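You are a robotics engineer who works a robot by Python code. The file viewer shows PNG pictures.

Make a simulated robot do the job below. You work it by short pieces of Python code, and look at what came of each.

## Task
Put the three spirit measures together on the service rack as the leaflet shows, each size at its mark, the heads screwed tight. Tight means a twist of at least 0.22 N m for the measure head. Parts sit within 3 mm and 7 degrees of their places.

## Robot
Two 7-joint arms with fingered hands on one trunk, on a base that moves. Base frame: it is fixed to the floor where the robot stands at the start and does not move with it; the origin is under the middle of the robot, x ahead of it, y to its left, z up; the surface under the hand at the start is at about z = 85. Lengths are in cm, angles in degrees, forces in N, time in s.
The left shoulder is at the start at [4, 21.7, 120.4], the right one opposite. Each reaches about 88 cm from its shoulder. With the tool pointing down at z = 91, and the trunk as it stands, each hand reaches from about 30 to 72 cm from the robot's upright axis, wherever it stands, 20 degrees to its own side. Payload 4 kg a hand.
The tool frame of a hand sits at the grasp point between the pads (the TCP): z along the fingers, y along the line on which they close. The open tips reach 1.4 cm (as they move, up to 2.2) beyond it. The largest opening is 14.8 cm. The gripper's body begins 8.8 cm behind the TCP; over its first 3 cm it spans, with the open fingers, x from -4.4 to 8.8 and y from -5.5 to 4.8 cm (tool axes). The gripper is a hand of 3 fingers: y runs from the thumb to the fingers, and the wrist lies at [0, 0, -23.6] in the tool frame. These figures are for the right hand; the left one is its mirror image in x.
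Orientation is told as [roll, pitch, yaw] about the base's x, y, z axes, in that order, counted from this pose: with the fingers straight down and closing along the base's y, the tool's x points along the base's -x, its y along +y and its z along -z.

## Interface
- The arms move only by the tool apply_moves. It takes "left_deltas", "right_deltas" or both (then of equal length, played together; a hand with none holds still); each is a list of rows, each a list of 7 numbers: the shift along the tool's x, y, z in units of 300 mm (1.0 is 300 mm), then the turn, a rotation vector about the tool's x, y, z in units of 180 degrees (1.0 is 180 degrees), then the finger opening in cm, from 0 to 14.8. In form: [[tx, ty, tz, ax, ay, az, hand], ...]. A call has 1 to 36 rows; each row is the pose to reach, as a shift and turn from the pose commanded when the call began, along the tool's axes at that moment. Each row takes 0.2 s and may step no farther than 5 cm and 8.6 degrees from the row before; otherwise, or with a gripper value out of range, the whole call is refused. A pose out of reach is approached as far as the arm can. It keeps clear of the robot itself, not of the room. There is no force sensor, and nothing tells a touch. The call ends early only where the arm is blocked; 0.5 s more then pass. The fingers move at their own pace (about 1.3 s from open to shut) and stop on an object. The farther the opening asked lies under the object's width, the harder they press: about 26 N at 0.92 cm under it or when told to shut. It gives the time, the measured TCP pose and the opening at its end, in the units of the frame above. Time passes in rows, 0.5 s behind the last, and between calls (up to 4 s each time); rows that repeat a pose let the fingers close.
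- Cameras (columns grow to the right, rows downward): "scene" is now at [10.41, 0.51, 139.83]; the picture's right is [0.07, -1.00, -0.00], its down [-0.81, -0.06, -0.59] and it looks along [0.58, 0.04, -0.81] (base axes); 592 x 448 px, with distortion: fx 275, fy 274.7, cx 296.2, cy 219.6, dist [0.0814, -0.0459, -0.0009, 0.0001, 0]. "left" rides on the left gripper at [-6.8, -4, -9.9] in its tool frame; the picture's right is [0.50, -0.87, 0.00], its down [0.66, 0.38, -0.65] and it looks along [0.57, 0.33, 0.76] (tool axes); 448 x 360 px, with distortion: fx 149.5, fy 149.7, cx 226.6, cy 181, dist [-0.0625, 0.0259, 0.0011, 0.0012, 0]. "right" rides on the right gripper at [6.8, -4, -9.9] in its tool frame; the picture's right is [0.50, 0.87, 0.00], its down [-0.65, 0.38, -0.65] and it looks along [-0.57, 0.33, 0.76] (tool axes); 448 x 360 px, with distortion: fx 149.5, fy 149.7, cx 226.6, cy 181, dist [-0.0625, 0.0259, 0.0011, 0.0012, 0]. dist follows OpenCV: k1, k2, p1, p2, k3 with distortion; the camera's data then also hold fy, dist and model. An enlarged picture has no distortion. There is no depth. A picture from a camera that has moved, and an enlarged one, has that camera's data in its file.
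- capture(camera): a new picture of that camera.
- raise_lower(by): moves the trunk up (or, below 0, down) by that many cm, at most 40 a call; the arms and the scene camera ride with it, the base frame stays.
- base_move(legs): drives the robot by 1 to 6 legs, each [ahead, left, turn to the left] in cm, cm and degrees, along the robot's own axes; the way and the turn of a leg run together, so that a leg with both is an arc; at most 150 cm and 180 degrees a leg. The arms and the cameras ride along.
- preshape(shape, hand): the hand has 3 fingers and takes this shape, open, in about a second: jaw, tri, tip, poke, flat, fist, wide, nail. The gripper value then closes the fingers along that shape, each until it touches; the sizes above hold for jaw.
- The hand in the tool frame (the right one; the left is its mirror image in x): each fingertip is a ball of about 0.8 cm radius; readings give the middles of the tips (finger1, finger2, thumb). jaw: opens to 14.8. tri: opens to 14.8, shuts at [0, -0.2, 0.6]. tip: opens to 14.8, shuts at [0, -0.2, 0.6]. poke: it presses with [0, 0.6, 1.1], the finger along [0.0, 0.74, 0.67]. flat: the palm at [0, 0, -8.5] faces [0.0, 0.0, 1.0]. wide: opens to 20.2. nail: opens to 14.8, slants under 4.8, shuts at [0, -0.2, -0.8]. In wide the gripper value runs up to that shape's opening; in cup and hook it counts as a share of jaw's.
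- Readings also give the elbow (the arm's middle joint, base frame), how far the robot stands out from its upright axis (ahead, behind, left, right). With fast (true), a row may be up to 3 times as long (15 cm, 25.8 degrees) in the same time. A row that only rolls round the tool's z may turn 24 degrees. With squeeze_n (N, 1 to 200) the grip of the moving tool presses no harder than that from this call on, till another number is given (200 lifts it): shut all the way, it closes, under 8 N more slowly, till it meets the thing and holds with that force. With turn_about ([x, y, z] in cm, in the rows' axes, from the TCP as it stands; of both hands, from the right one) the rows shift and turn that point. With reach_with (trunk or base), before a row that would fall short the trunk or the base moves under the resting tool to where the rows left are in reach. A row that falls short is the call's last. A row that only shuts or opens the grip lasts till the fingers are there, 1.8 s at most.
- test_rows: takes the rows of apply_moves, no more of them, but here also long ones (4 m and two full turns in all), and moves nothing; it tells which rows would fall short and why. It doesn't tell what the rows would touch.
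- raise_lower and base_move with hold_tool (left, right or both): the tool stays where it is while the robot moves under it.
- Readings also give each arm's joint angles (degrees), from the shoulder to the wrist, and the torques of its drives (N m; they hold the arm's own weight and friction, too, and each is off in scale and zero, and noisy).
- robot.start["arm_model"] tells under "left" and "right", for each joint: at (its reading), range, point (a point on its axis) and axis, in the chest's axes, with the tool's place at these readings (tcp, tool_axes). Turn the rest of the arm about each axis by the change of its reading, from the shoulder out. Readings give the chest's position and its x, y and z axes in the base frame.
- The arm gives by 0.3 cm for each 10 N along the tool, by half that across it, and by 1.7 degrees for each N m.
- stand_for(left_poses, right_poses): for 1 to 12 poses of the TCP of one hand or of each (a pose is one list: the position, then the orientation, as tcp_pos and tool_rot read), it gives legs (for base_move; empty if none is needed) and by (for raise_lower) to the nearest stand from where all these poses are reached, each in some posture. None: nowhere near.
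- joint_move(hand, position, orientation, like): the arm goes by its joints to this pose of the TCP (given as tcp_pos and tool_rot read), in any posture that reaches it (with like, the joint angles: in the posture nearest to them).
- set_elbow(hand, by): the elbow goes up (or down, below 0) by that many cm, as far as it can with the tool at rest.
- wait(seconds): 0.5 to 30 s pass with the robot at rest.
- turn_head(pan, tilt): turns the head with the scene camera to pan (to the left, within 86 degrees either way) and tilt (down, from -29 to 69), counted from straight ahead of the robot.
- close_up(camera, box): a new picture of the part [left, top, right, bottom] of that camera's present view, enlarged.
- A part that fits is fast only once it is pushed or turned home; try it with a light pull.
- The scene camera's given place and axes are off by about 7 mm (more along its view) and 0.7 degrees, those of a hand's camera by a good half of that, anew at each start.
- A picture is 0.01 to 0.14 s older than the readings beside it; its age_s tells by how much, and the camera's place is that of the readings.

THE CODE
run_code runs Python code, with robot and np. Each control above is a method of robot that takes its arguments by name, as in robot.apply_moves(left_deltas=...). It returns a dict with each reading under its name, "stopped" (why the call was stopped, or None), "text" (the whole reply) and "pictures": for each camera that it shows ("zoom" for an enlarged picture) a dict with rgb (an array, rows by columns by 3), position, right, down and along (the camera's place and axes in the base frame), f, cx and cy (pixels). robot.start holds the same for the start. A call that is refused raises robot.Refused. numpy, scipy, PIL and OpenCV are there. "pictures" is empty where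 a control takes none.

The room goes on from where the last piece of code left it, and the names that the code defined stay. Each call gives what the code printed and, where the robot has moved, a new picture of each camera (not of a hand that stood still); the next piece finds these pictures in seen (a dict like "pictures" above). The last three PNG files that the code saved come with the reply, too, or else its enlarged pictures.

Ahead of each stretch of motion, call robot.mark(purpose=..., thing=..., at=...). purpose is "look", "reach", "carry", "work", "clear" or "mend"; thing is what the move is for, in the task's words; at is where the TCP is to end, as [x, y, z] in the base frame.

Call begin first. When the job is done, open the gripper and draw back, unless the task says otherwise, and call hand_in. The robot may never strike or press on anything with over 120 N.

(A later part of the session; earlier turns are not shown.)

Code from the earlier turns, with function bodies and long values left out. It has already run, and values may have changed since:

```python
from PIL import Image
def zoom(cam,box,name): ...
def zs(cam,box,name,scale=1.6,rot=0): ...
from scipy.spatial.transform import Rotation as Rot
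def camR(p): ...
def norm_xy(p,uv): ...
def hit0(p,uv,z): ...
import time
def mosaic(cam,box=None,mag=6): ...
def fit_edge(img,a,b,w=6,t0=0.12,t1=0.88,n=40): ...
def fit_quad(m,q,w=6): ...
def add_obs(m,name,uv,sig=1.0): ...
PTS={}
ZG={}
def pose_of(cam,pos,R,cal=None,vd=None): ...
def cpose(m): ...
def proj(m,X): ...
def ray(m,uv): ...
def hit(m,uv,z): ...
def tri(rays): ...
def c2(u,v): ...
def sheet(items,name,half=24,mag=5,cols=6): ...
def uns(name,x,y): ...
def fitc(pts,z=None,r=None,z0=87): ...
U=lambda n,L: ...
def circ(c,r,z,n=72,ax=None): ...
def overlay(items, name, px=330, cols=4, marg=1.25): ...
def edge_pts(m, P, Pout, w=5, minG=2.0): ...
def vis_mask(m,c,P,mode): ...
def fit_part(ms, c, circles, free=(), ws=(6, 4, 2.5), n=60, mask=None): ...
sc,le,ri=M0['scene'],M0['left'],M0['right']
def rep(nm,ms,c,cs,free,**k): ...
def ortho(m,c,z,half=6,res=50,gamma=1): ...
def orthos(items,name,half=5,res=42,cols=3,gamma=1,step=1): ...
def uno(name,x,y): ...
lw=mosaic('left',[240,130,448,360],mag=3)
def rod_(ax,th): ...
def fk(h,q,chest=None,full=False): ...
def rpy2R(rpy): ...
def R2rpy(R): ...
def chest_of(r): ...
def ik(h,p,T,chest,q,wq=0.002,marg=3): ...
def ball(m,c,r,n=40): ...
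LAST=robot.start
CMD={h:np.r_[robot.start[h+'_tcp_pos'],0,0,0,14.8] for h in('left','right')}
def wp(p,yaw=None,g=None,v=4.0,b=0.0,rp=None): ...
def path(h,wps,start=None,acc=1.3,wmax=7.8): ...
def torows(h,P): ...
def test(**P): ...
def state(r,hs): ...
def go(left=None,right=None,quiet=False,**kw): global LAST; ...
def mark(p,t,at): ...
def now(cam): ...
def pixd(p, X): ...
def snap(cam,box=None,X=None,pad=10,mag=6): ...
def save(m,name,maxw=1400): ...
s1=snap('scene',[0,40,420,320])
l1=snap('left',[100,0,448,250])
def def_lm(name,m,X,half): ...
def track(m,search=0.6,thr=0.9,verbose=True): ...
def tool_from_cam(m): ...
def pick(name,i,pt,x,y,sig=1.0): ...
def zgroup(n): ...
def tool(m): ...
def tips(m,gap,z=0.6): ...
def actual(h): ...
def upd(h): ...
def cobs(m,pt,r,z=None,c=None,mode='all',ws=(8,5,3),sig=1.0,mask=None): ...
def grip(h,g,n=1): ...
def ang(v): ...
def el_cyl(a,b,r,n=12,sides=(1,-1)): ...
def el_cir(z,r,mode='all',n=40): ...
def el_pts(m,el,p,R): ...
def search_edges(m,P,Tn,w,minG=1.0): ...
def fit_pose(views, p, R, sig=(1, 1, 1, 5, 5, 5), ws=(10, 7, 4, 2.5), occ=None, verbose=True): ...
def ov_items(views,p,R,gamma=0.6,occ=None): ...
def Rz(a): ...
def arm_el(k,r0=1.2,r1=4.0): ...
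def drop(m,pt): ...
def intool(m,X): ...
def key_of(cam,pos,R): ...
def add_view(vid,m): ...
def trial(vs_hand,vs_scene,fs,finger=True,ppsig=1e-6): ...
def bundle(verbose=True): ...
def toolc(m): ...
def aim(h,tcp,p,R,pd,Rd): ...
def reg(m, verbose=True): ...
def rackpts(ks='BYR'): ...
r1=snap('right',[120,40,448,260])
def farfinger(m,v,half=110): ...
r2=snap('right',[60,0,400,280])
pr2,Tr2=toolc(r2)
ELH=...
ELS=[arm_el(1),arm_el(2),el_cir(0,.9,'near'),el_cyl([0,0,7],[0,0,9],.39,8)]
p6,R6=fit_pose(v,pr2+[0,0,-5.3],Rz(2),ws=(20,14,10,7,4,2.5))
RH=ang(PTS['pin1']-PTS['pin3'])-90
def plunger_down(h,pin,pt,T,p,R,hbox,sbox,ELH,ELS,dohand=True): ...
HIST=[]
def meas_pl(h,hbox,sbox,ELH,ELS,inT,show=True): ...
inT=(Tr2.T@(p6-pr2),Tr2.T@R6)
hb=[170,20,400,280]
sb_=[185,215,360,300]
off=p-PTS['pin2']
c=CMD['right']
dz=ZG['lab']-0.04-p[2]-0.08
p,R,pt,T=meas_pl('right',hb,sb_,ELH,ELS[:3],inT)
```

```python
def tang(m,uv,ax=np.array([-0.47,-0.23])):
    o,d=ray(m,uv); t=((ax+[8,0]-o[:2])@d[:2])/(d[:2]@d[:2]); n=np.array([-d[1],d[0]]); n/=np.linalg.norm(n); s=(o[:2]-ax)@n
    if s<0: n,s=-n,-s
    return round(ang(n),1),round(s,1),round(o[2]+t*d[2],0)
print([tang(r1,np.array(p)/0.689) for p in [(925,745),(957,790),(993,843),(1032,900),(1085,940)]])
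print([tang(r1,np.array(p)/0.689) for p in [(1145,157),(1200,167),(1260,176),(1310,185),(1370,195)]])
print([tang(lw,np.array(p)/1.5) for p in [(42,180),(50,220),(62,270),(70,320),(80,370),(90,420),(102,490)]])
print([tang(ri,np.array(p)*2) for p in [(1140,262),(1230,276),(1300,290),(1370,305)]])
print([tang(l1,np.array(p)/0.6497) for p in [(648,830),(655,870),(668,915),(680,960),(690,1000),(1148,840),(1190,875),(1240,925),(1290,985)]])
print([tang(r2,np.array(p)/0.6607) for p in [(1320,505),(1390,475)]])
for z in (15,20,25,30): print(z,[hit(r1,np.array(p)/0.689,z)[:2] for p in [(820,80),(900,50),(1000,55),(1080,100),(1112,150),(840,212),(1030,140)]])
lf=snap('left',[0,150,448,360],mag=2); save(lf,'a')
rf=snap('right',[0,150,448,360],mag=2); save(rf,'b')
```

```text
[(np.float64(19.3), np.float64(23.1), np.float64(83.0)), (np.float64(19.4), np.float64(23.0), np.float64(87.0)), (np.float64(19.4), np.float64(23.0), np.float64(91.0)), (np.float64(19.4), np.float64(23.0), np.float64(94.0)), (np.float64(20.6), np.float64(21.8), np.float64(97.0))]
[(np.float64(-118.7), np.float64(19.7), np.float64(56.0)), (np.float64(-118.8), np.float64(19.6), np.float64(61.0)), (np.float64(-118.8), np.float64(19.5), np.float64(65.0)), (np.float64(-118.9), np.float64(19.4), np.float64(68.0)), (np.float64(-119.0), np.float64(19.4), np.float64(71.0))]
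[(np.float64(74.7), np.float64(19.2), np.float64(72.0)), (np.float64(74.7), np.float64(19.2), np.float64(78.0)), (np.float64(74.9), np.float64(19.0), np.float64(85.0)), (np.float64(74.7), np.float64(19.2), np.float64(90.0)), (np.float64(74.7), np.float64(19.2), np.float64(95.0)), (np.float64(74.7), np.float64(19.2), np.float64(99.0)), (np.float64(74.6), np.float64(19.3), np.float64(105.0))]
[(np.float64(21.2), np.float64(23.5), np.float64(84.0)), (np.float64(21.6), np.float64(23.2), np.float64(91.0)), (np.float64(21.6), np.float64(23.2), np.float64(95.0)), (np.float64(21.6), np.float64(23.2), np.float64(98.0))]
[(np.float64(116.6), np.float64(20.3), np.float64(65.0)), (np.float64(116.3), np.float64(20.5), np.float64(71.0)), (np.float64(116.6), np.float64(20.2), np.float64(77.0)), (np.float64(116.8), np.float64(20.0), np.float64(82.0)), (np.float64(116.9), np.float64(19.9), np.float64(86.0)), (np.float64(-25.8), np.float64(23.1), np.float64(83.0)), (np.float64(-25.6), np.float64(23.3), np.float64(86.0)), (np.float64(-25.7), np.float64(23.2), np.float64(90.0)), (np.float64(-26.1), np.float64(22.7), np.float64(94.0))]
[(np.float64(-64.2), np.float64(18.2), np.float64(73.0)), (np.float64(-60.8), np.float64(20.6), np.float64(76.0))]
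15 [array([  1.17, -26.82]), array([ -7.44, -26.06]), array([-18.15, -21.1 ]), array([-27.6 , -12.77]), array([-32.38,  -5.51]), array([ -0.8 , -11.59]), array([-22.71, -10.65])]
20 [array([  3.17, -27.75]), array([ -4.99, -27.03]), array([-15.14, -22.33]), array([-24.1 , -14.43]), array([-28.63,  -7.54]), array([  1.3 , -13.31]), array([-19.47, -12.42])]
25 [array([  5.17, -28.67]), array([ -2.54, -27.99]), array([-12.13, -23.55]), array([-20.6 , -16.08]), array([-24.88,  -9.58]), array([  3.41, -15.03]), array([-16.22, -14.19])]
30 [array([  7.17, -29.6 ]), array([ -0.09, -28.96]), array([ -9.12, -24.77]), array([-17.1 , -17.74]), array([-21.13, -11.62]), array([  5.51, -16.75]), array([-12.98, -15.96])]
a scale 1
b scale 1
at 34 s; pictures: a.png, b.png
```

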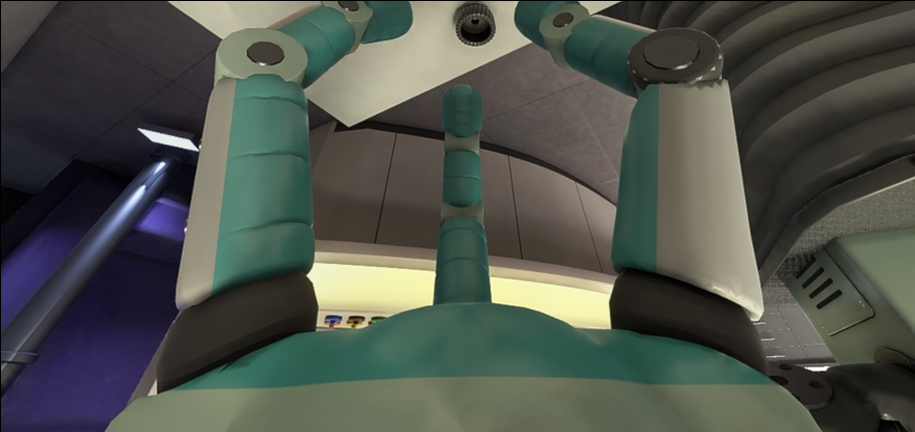

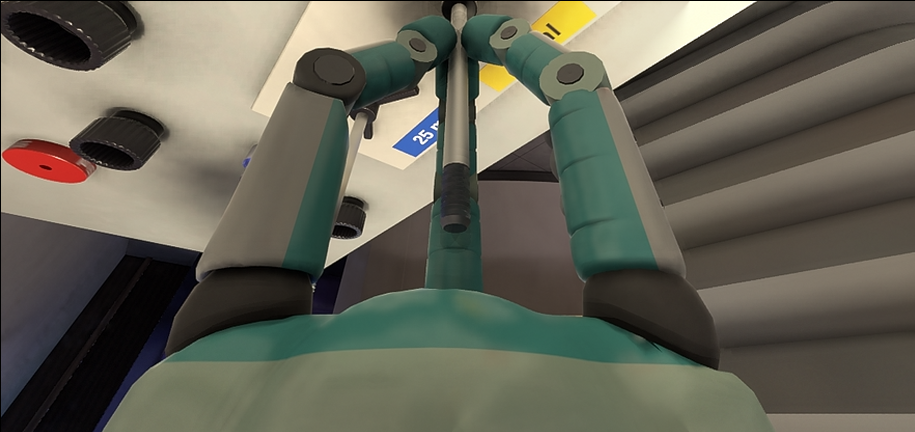

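```python
nd=np.array([np.cos(np.radians(RH)),np.sin(np.radians(RH)),0]); td=np.array([-nd[1],nd[0],0])
def nt(P): return np.array([P@nd,P@td,P[2]])
def hitn(m,uv,n):
    o,d=ray(m,uv); return o+d*(n-o@nd)/(d@nd)
ZT=ZG['tip']-12.3
for p in [(0,898),(325,884),(1060,836),(1558,806)]: print('front edge',nt(hit(sc,c2(*p),ZT)))
for p in [(78,291),(800,252),(1140,235)]: print('back edge',nt(hit(sc,c2(*p),ZT)))
nb=nt(hit(sc,c2(800,252),ZT))[0]
for p in [(50,251),(800,217),(1050,208)]: print('splash top',nt(hitn(sc,c2(*p),nb)))
print('floor behind',[nt(hit(lf,p,0)) for p in [(345,127),(420,133),(520,155),(600,200),(160,165)]])
for a,b,nm in [((330,630),(256,397+500),'f2 dip?'),((675,657),(485,383+500),'th dip'),((915,712),(495,295+500),'th pip')]:
    X,e=tri([ray(l1,np.array(a)/0.6497),ray(s1,b)]); p,T=toolc(l1); q=T.T@(X-p); print(nm,q,np.hypot(*q[:2]).round(2),e)
w=snap('scene',[0,0,160,260],mag=3); save(w,'a')
Image.fromarray(ri['rgb'][1000:1700,0:1500]).save('b.png')
Image.fromarray(r1['rgb'][900:1371,0:900]).save('c.png')
```

```text
front edge [24.2  43.62 85.27]
front edge [23.86 23.3  85.27]
front edge [ 24.08 -23.75  85.27]
front edge [ 24.08 -56.81  85.27]
back edge [84.64 62.23 85.27]
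back edge [ 85.95 -13.88  85.27]
back edge [ 86.35 -51.21  85.27]
splash top [85.95 63.02 89.26]
splash top [ 85.95 -13.58  89.53]
splash top [ 85.95 -39.84  89.35]
floor behind [array([-42.47, 169.45,   0.  ]), array([-73.16, 133.28,   0.  ]), array([-132.07,   89.53,    0.  ]), array([-234.43,   61.26,    0.  ]), array([ -1.86, 316.86,   0.  ])]
f2 dip? [-3.75  2.29 -0.65] 4.4 [0.49997036406521544, 0.4999703640652174]
th dip [-0.23 -3.37 -0.81] 3.38 [0.1374317553122721, 0.13743175531226307]
th pip [-0.   -5.66 -3.84] 5.66 [0.45062405006453676, 0.450624050064543]
a scale 1
at 34 s; pictures: a.png, b.png, c.png
```

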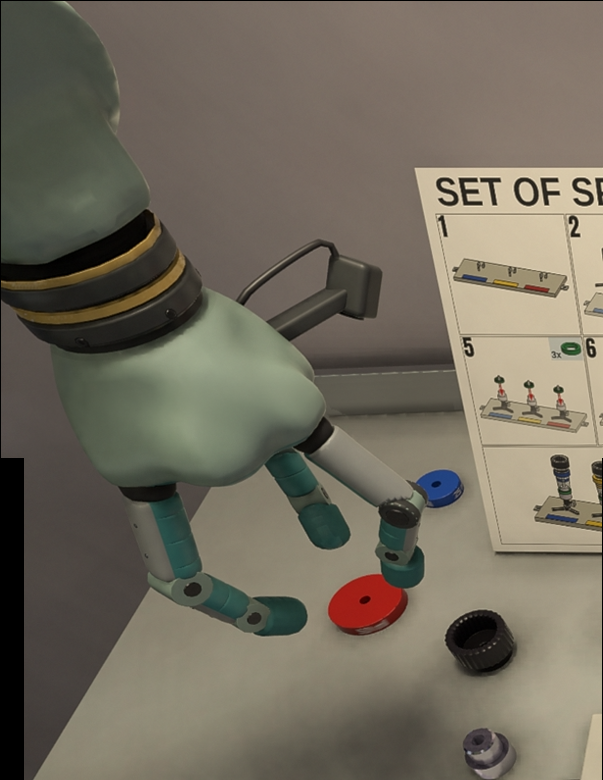

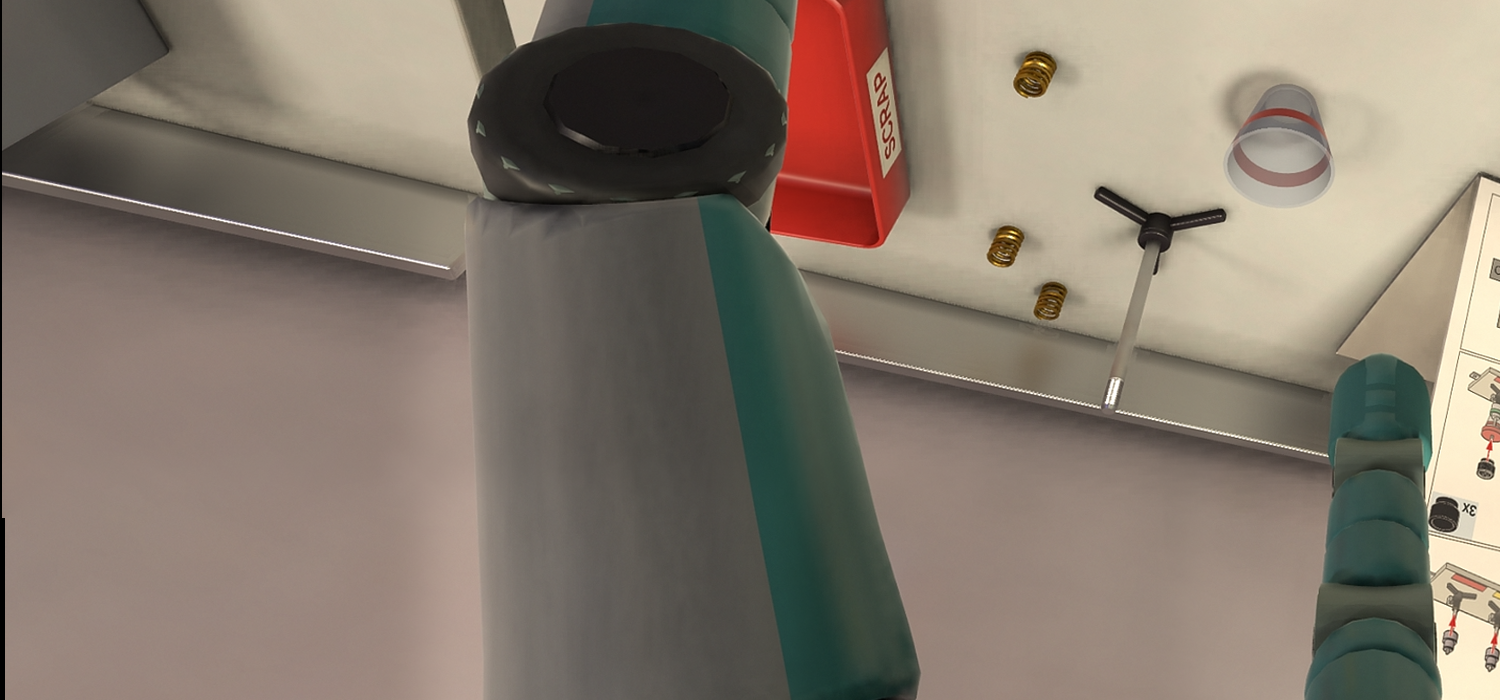

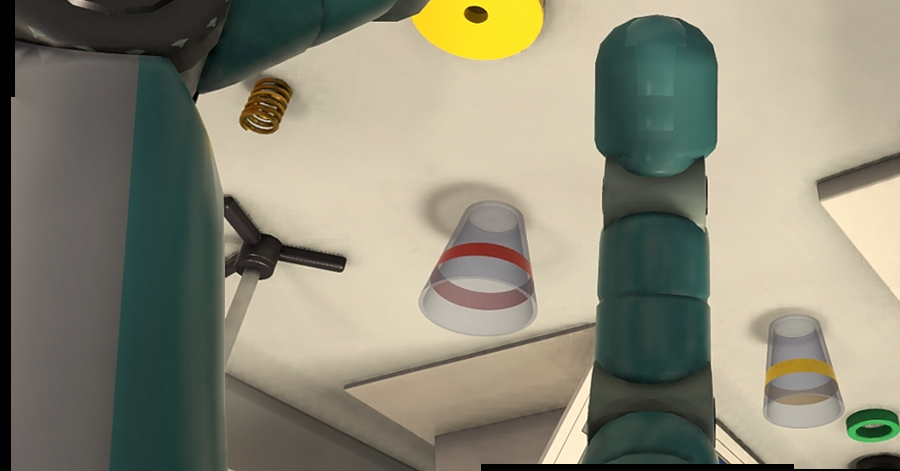

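```python
c=CMD['right'].copy(); G=grip('right',3.5)
P=np.vstack([G,path('right',[wp([c[0]+0.05,c[1],105],rp=(0,0),v=3,b=3),wp([38,-28,110],yaw=38)],start=G[-1])])
mark('clear','plunger of the 35 ml measure',[38,-28,110])
r=go(right=P); print(r['text'])
def chest_at(pn,pt,phi,z=120.3):
    a=np.radians(RH+phi); R=Rz(RH+phi); return pn*nd+pt*td+R@[1.0,0,0]+[0,0,z],R
chB=chest_at(0.3,-25,60)
q=np.array(r['right_joint angles'])
for nm,p,yw in [('plF',[74.7,-15.6,90.6],105),('S3',[39.7,-3.4,91.7],98),('S3hi',[39.7,-3.4,102],98),('S2',[38.3,7.5,91],110),('S1',[36.9,18.4,91],125),('sp1',[84,-19.3,86.8],37),('sp1hi',[84,-19.3,96],37),('sp2',[80,-23,86.8],37),('sp3',[66.4,-25,86.8],97)]:
    qq,e=ik('right',np.array(p),rpy2R([0,0,yw]),chB,q); _,_,PP,_=fk('right',qq,chB,True); print(nm,qq.round(0),round(e,2),'elbow',PP[3].round(0),'dist',np.linalg.norm(PP[5]-PP[1]).round(1))
```

```text
right t=40.5 cmd [ 38.  -28.  110.    0.    0.   38.    3.5] | read [ 37.95 -27.85 110.29] [0.2, -0.1, 38.3] gap 3.58
   q [106.3, 59.3, -82.3, 123.2, -117.4, 129.4, 71.9] tq [12.43, -4.32, 6.97, -1.95, -0.16, 0.26, -0.06] tips [[2.22, 1.23, 0.56], [-2.2, 1.22, 0.66], [-0.04, -2.64, 0.63]] elb [24.24, -51.12, 126.97]
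clock: 40.5
left_tcp_pos: [38.34, 32.66, 107.09]
left_tool_rot: [0.2, 0.4, 5.0]
left_finger_gap: 5.02
left_shape: jaw
left_fingertips: [[-2.82, 1.63, 0.55], [2.8, 1.56, 0.63], [-0.01, -3.23, 0.62]]
left_joint angles: [115.9, 65.9, -100.9, 121.7, -114.0, 117.6, -69.2]
left_joint torques: [7.66, -3.22, 6.3, -0.33, 0.03, 0.07, -0.01]
left_elbow: [20.26, 53.79, 127.72]
right_tcp_pos: [37.95, -27.85, 110.29]
right_tool_rot: [0.2, -0.1, 38.3]
right_finger_gap: 3.58
right_shape: jaw
right_fingertips: [[2.22, 1.23, 0.56], [-2.2, 1.22, 0.66], [-0.04, -2.64, 0.63]]
right_joint angles: [106.3, 59.3, -82.3, 123.2, -117.4, 129.4, 71.9]
right_joint torques: [12.43, -4.32, 6.97, -1.95, -0.16, 0.26, -0.06]
right_elbow: [24.24, -51.12, 126.97]
right joints allow a turn about the tool's z of: [120.0, -250.0]
trunk travel left (down, up): [-37.5, 13.1]
robot x, y, heading: [-0.47, -0.23, 0.1]
stands out: [48.2, 27.6, 60.8, 58.2]
chest position: [0.46, 0.01, 120.29]
chest axes: [[1.0, 0.0, -0.0036], [0.0, 1.0, -0.0002], [0.0036, 0.0002, 1.0]]
head pan, tilt: [4.2, 53.9]
plF [  87.   88.  -99.   85. -117.   94.   22.] 0.0 elbow [ 60. -39. 120.] dist 51.7
S3 [  77.   60.  -86.  138. -135.  109.  102.] 0.0 elbow [ 61. -22. 116.] dist 29.9
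S3hi [  92.   60.  -80.  138. -122.  120.   97.] 0.0 elbow [ 61. -21. 122.] dist 29.9
S2 [  79.   45.  -87.  117. -134.  108.   85.] 0.0 elbow [ 58. -13. 115.] dist 39.2
S1 [  83.   30.  -90.   93. -129.  105.   62.] 0.0 elbow [ 52.  -5. 116.] dist 49.2
sp1 [  74.   79.  -92.   52. -107.   88.   66.] 0.0 elbow [ 61. -34. 118.] dist 60.5
sp1hi [  91.   82.  -93.   56. -123.  107.   60.] 0.0 elbow [ 61. -35. 120.] dist 59.7
sp2 [  83.   90. -104.   71. -107.   83.   76.] 0.0 elbow [ 60. -40. 119.] dist 56.1
sp3 [  93.  105. -111.  109. -122.   86.   40.] 0.0 elbow [ 56. -49. 119.] dist 42.7
at 41 s; pictures: scene, right
```

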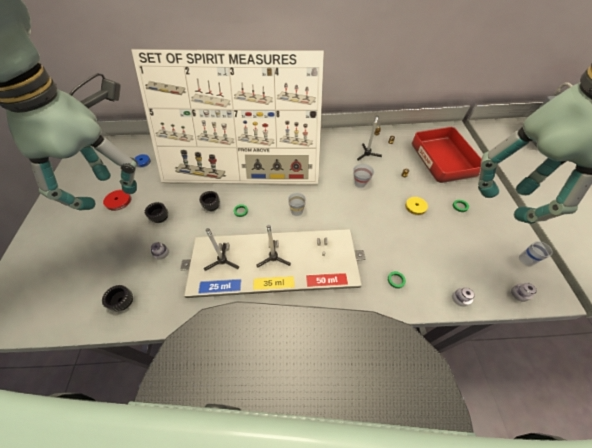

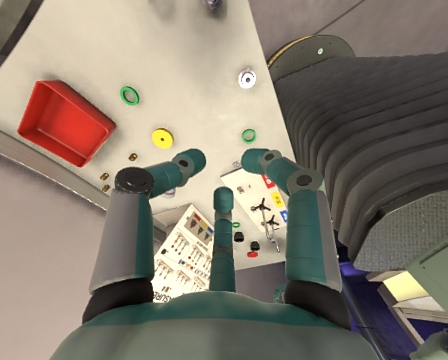

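```python
sA=snap('scene',[130,100,480,310]); reg(sA)
def arc_to(x,y,hd,cur=None):
    cur=LAST['robot x, y, heading'] if cur is None else cur
    th=hd-cur[2]; d=Rz(-(cur[2]+th/2))[:2,:2]@np.array([x-cur[0],y-cur[1]]); k=np.sinc(np.radians(th)/2/np.pi)
    return [round(float(d[0]/k),1),round(float(d[1]/k),1),round(float(th),1)]
B=0.0*nd-27.5*td; leg=arc_to(B[0],B[1],RH+60); print(B,leg)
PRE={h:(actual(h),CMD[h].copy()) for h in CMD}
mark('reach','plunger of the 50 ml measure',[74.7,-15.6,90.6])
r=robot.base_move(legs=[leg]); LAST=r; print(r['text'])
```

```text
scene31 12 marks; shift [-0.  0.  0.] turn [ 0.  0. -0.] rms 0.24
[  3.49 -27.28   0.  ] [-12.4, -26.2, 67.2]
clock: 44.0
left_tcp_pos: [-12.85, 21.76, 107.12]
left_tool_rot: [0.3, 0.4, 73.5]
left_finger_gap: 5.02
left_shape: jaw
left_fingertips: [[-2.82, 1.63, 0.55], [2.8, 1.56, 0.63], [-0.01, -3.23, 0.62]]
left_joint angles: [115.9, 65.9, -100.9, 121.7, -114.0, 117.6, -69.2]
left_joint torques: [8.09, -3.3, 6.3, -0.15, 0.07, 0.16, 0.02]
left_elbow: [-39.08, 12.09, 127.23]
right_tcp_pos: [43.55, -0.74, 110.38]
right_tool_rot: [0.1, -0.1, 107.0]
right_finger_gap: 3.58
right_shape: jaw
right_fingertips: [[2.22, 1.23, 0.56], [-2.2, 1.22, 0.66], [-0.04, -2.64, 0.63]]
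right_joint angles: [106.3, 59.2, -82.3, 123.1, -117.5, 129.3, 71.8]
right_joint torques: [13.09, -3.17, 7.3, -1.45, -0.07, 0.34, 0.02]
right_elbow: [60.43, -22.18, 126.55]
trunk travel left (down, up): [-37.4, 13.2]
robot x, y, heading: [3.52, -25.89, 68.7]
stands out: [48.2, 27.6, 60.9, 58.2]
chest position: [3.87, -25.66, 120.22]
chest axes: [[0.3638, 0.9315, -0.004], [-0.9315, 0.3638, -0.0006], [0.0009, 0.0039, 1.0]]
head pan, tilt: [4.2, 53.9]
at 44 s; pictures: scene, right, left, 556_zoom.png, 557_zoom.png, 558_zoom.png
```

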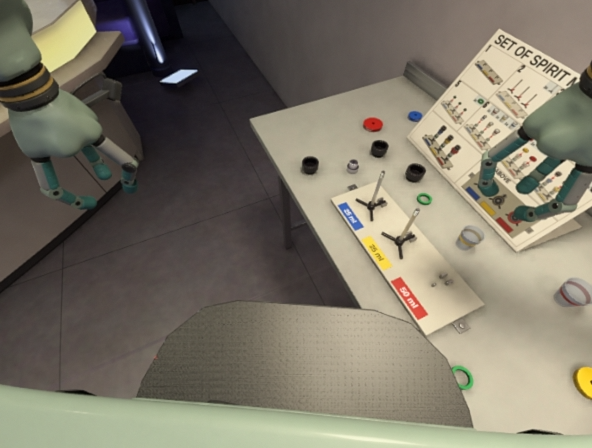

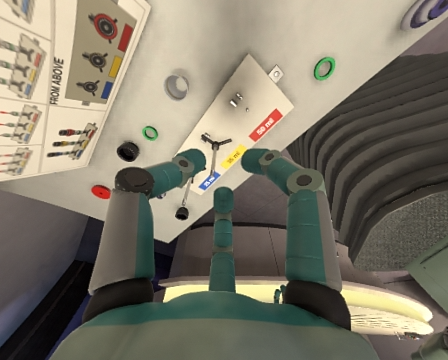

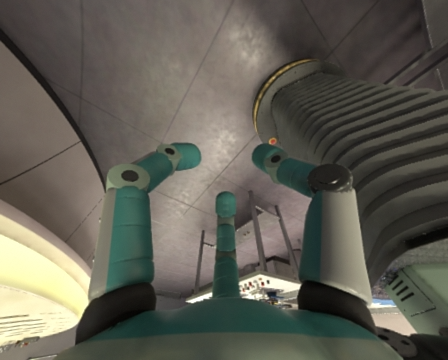

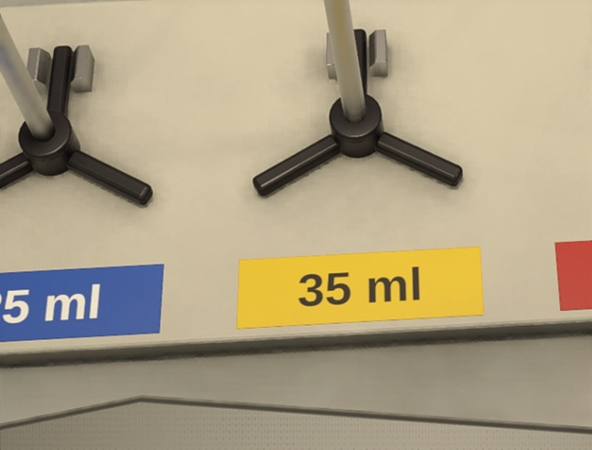

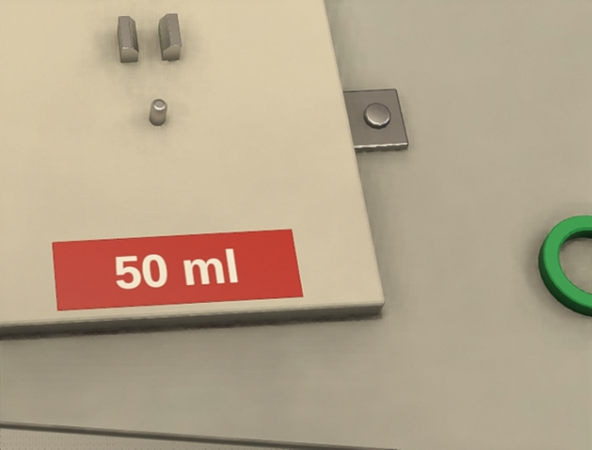

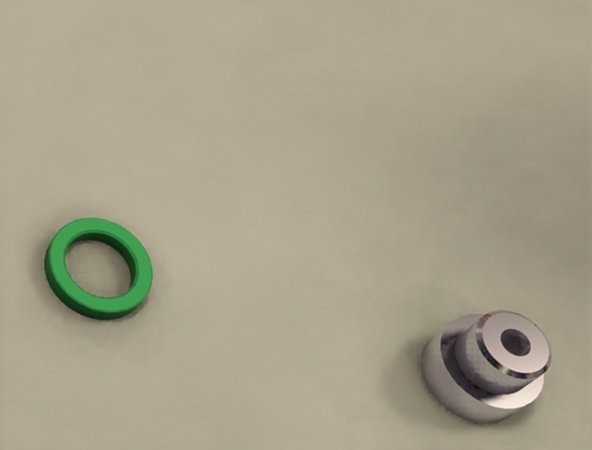

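```python
def rebase(old,new):
    R=Rz(new[2]-old[2])
    for h in CMD:
        c=CMD[h]; p=R@(c[:3]-[old[0],old[1],0])+[new[0],new[1],0]; e=R2rpy(R@rpy2R(c[3:6])); e[2]+=360*np.round((c[5]+new[2]-old[2]-e[2])/360); c[:3]=p; c[3:6]=e
rebase([-0.47,-0.23,0.1],LAST['robot x, y, heading']); print(CMD); upd('right')
sb0=snap('scene',[190,0,520,340],mag=3); print(track(sb0,search=1.5)); save(sb0,'a')
r=robot.turn_head(pan=-46,tilt=47); LAST=r
sb1=snap('scene',[90,40,560,400]); print(track(sb1,search=1.5)); save(sb1,'b')
rb1=snap('right',[140,40,340,210]); print(track(rb1,search=1.5))
```

```text
{'left': array([-13.07,  22.41, 107.  ,   0.  ,   0.  ,  73.6 ,   5.  ]), 'right': array([ 43.41,  -0.2 , 110.  ,   0.  ,   0.  , 106.6 ,   3.5 ])}
right actual [ 43.37  -0.58 110.17] [  0.15  -0.09 106.98] err [-0.04 -0.37  0.17]
scene32 [('labBn', [-0.05, 0.13], 0.97), ('labBm', [-0.05, 0.12], 0.97), ('labB0', [-0.06, 0.13], 0.99), ('labB1', [-0.08, 0.12], 0.99), ('labYn', [-0.06, 0.1], 0.97), ('labYm', [-0.06, 0.1], 0.98), ('labY0', [-0.07, 0.1], 0.98), ('labY1', [-0.08, 0.11], 0.99), ('labRn', [-0.06, 0.1], 0.98), ('labRm', [-0.07, 0.1], 0.99), ('labR0', [-0.07, 0.09], 0.99), ('labR1', [-0.08, 0.11], 1.0)]
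[('labBn', [-0.05, 0.13], 0.97), ('labBm', [-0.05, 0.12], 0.97), ('labB0', [-0.06, 0.13], 0.99), ('labB1', [-0.08, 0.12], 0.99), ('labYn', [-0.06, 0.1], 0.97), ('labYm', [-0.06, 0.1], 0.98), ('labY0', [-0.07, 0.1], 0.98), ('labY1', [-0.08, 0.11], 0.99), ('labRn', [-0.06, 0.1], 0.98), ('labRm', [-0.07, 0.1], 0.99), ('labR0', [-0.07, 0.09], 0.99), ('labR1', [-0.08, 0.11], 1.0)]
a scale 1
scene33 [('labBn', [0.05, 0.04], 0.99), ('labBm', [0.05, 0.03], 0.99), ('labB0', [0.06, 0.04], 1.0), ('labB1', [0.05, 0.03], 1.0), ('labYn', [0.05, 0.03], 1.0), ('labYm', [0.05, 0.03], 1.0), ('labY0', [0.05, 0.03], 0.99), ('labY1', [0.05, 0.03], 1.0), ('labRn', [0.05, 0.03], 1.0), ('labRm', [0.05, 0.03], 1.0), ('labR0', [0.05, 0.03], 1.0), ('labR1', [0.05, 0.03], 1.0)]
[('labBn', [0.05, 0.04], 0.99), ('labBm', [0.05, 0.03], 0.99), ('labB0', [0.06, 0.04], 1.0), ('labB1', [0.05, 0.03], 1.0), ('labYn', [0.05, 0.03], 1.0), ('labYm', [0.05, 0.03], 1.0), ('labY0', [0.05, 0.03], 0.99), ('labY1', [0.05, 0.03], 1.0), ('labRn', [0.05, 0.03], 1.0), ('labRm', [0.05, 0.03], 1.0), ('labR0', [0.05, 0.03], 1.0), ('labR1', [0.05, 0.03], 1.0)]
b scale 0.5095
right34 [('labBn', [-0.14, 0.0], 0.99), ('labB0', [-0.14, 0.01], 0.99), ('labYn', [-0.12, 0.0], 0.99), ('labYm', [-0.11, -0.0], 0.99), ('labY0', [-0.13, 0.01], 0.94), ('labY1', [-0.11, -0.0], 0.97), ('labRn', [-0.11, 0.01], 0.98), ('labRm', [-0.11, 0.01], 0.98), ('labR0', [-0.11, 0.01], 1.0), ('labR1', [-0.12, 0.01], 1.0)]
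[('labBn', [-0.14, 0.0], 0.99), ('labB0', [-0.14, 0.01], 0.99), ('labYn', [-0.12, 0.0], 0.99), ('labYm', [-0.11, -0.0], 0.99), ('labY0', [-0.13, 0.01], 0.94), ('labY1', [-0.11, -0.0], 0.97), ('labRn', [-0.11, 0.01], 0.98), ('labRm', [-0.11, 0.01], 0.98), ('labR0', [-0.11, 0.01], 1.0), ('labR1', [-0.12, 0.01], 1.0)]
at 46 s; pictures: scene, a.png, b.png
```

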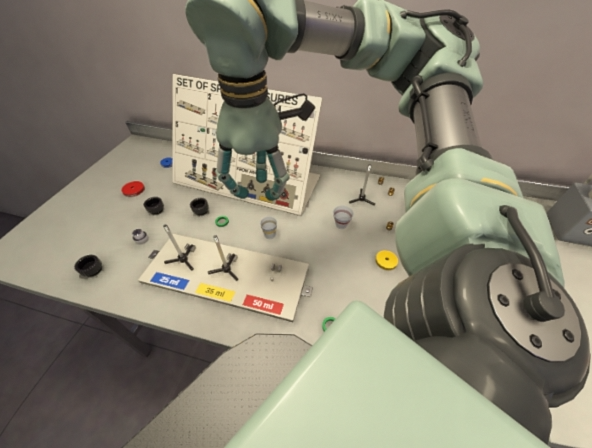

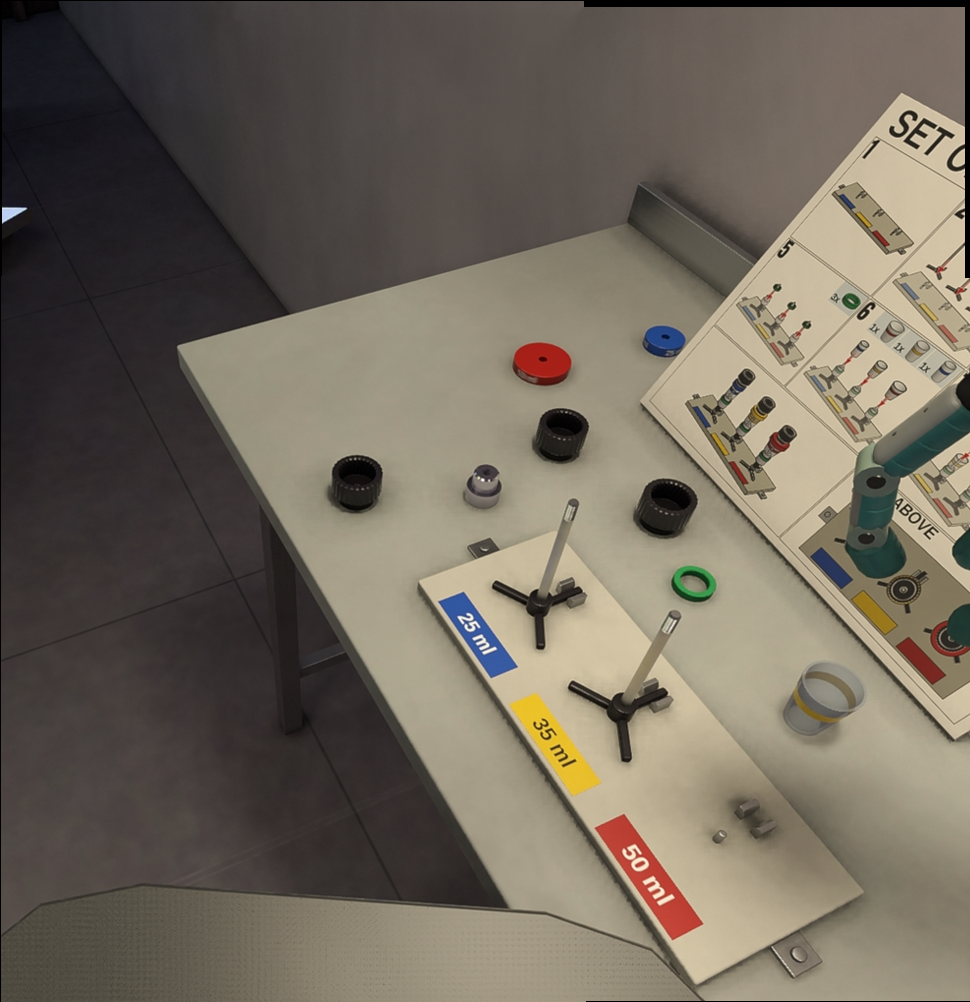

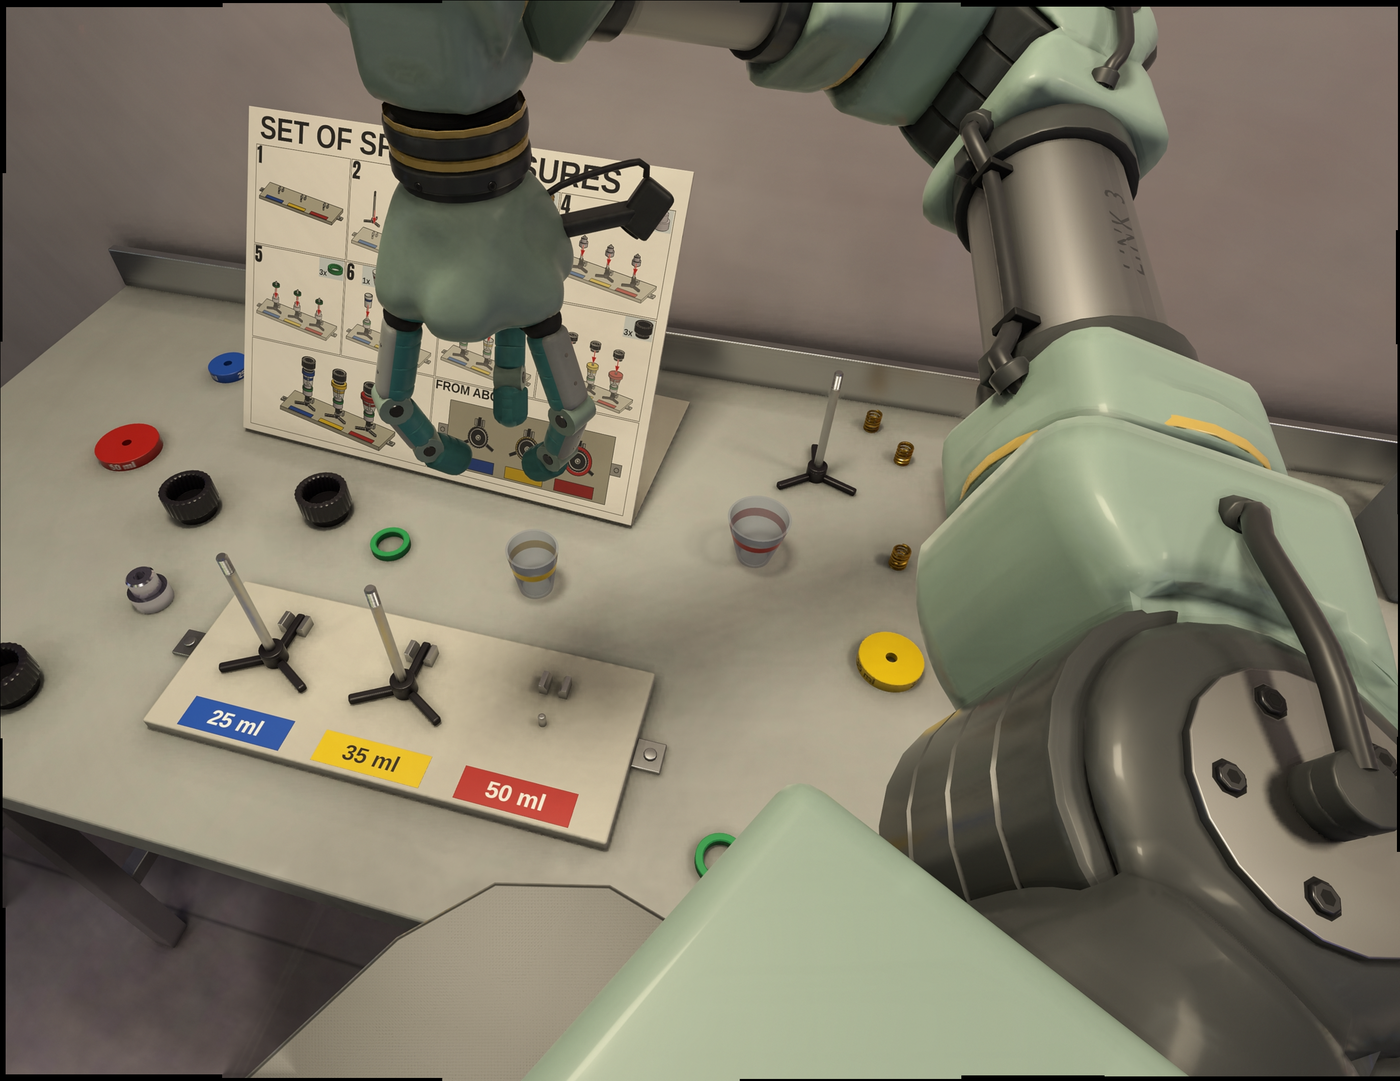

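```python
print('wall foot',[nt(hit(sb0,p,0)) for p in [(120,90),(200,198),(289,314)]],'leg',nt(hit(sb0,(290,730),0)))
for i in(1,2,3): PTS[f't{i}']=np.r_[PTS[f'pin{i}'][:2],ZG['lab']+12.28]
def zgroup(n):
    if n.startswith('lab'): return 'txt' if n[-1] in 'nm' else 'lab'
    if n in('pin1','pin2','pin3'): return 'pin'
    if n.startswith('riv'): return 'riv'
    if n in('tipL','tipF','tipR','tipL2','tipR2','tipF2'): return 'tip'
    if n in('boL','boM','boR'): return 'bo'
    if n in('diY','diR','diB'): return 'di'
    if n.startswith('lfB'): return 'lfB'
    return None
L1=[(k,sb1) for k in('t1','t2','tipF','diR','diB','diY','boL','pin3','rivR','lfBL','lfBR')]+[(k,sb0) for k in('t1','t2','diR','diB','boL','pin3','rivR','lfBL')]+[(k,sA) for k in('t1','t2','tipF')]+[(k,rb1) for k in('t2','pin3')]
sheet([(k,m,proj(m,PTS[k])) for k,m in L1],'c',half=20,mag=5,cols=6)
```

```text
wall foot [array([ 87.88, 357.43,   0.  ]), array([ 87.37, 261.22,   0.  ]), array([ 87.78, 185.83,   0.  ])] leg [32.62 58.02  0.  ]
at 46 s; pictures: c.png
```

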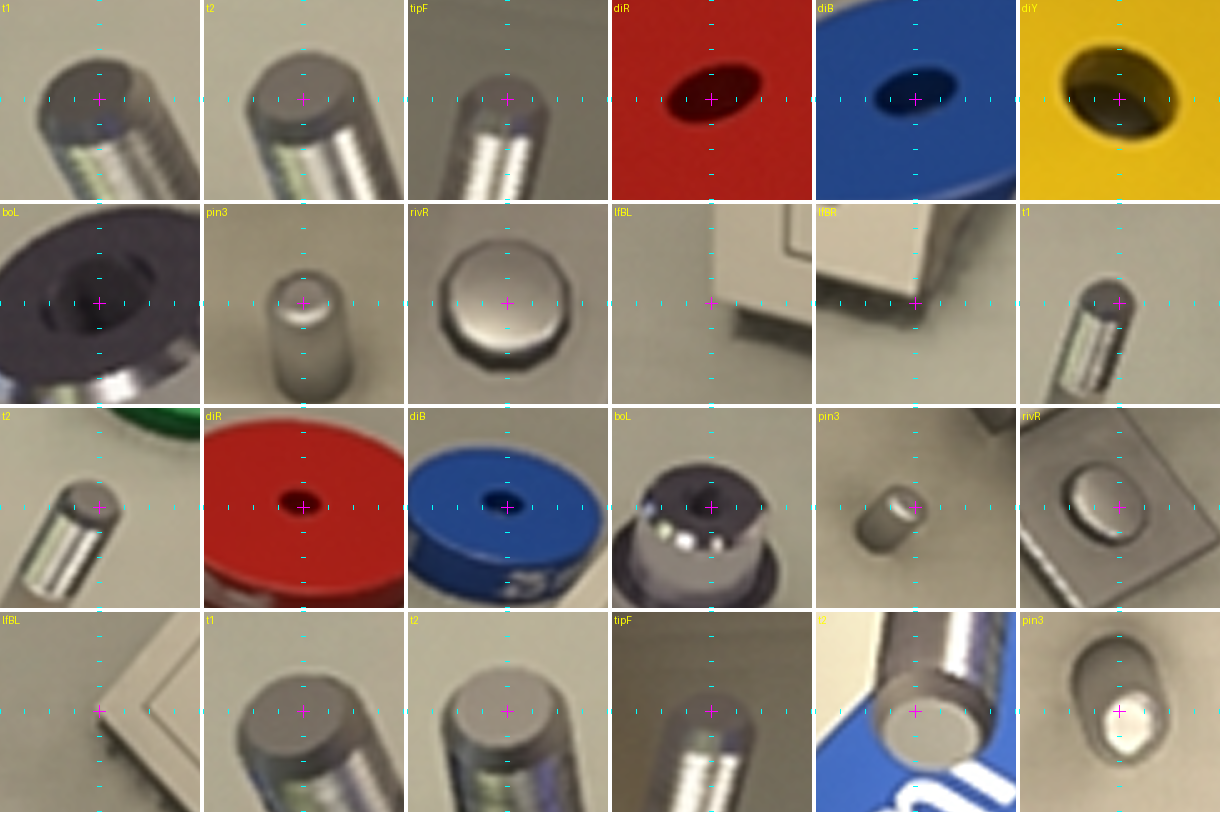

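```python
xy=[(92,88),(303,84),(503,96),(714,93),(915,91),(1120,93),(98,295),(301,294),(505,294),(714,297),(917,294),(1106,297),(92,499),(299,503),(503,503),(707,500),(903,502),(1105,502),(101,712),(296,715),(504,702),(711,713),(932,732),(1127,722)]
for (k,m),(x,y) in zip(L1,xy): pick('c',0,k,x,y,1.0)
def prune(keep=()):
    pass
t0=time.time(); names,sd=bundle(); print(time.time()-t0); ZT=ZG['tip']-12.3
for n in('t1','pin1','t2','pin2','pin3','tipF'): print(n,PTS[n],sd[names.index(n)])
vv=[(sb1,[arm_el(1),arm_el(2),el_cir(0,.9,'near'),el_cir(1.5,.9,'far'),el_cyl([0,0,4],[0,0,7],.39,8)]),(sA,[arm_el(0),arm_el(1),arm_el(2),el_cir(0,.9,'near'),el_cyl([0,0,3],[0,0,7],.39,8)])]
pF,RF=fit_pose(vv,np.r_[PTS['tipF'][:2],ZT],Rz(14.7),sig=(1,1,.1,.1,.1,5)); HD=Rot.from_matrix(RF).as_euler('xyz',degrees=True)[2]
e=toolc(rb1)[0]-CMD['right'][:3]; print(e); t=PTS['tipF']
P=path('right',[wp(np.r_[t[:2],104.5]-e,105,3.5,b=5),wp(np.r_[t[:2],101]-e,v=2)]); print(test(right=P))
r=go(right=P); upd('right')
rb2=snap('right',[100,20,360,220]); sb2=snap('scene',[140,130,420,330]); reg(sb2); save(rb2,'a'); save(sb2,'b')
```

```text
scene [ 0.56 -0.46 -0.61 -0.44 -0.42  0.38] sd [0.05 0.12 0.14 0.06 0.06 0.07]
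left [-0.07  0.02  0.02 -0.03  0.41 -0.03] sd [0.04 0.11 0.16 0.11 0.09 0.09]
right [ 0.26 -0.22 -0.36 -0.51  0.04 -0.36] sd [0.03 0.11 0.15 0.07 0.08 0.09]
rms 0.25 worst [('left3', 'labB1', array([-1.5,  0.2])), ('scene32', 'lfBL', array([-1.2, -0.8])), ('left0', 'pin1', array([-0.4,  1. ])), ('right0', 'rivR', array([-0.4,  0.9]))]
{'bo': 88.43, 'di': 86.4, 'lab': 86.45, 'lfB': 85.86, 'pin': 87.53, 'riv': 85.9, 'tip': 97.63, 'txt': 86.49}
0.9520034790039062
t1 [36.75 18.51 98.79] [0.08 0.08 0.2 ]
pin1 [36.78 18.48 87.53] [0.05 0.04 0.17]
t2 [38.19  7.57 98.84] [0.04 0.05 0.17]
pin2 [38.19  7.58 87.53] [0.04 0.04 0.17]
pin3 [39.58 -3.33 87.54] [0.03 0.04 0.17]
tipF [ 74.43 -15.49  97.63] [0.09 0.08 0.17]
fit [ 74.41 -15.51  85.29] rpy [ 0.01 -0.   15.17] sd [0.06 0.01 0.05 0.09 0.1  0.28] med 0.27 n 149
[ 0.01 -0.55  0.25]
every row is in reach
right fingertips at the last pose, as now bent (base frame): [[73.9, -17.8, 100.3], [72.7, -13.6, 100.3], [77.1, -14.7, 100.3]]
right t=49.4 cmd [ 74.42 -14.94 100.75   0.     0.   105.     3.5 ] | read [ 74.5  -15.34 100.82] [0.4, 0.0, 105.6] gap 3.58
   q [102.9, 88.5, -95.5, 86.5, -131.1, 120.5, 10.0] tq [7.58, -5.69, 8.02, 0.17, -0.15, 0.36, 0.02] tips [[2.22, 1.23, 0.56], [-2.2, 1.22, 0.66], [-0.04, -2.64, 0.63]] elb [61.02, -39.87, 120.94]
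right actual [ 74.37 -15.31 100.86] [  0.35   0.06 105.48] err [-0.05 -0.37  0.11]
scene36 12 marks; shift [-0.01  0.   -0.  ] turn [0.   0.01 0.01] rms 0.15
a scale 0.8594
b scale 0.8439
at 49 s; pictures: scene, right, a.png, b.png
```

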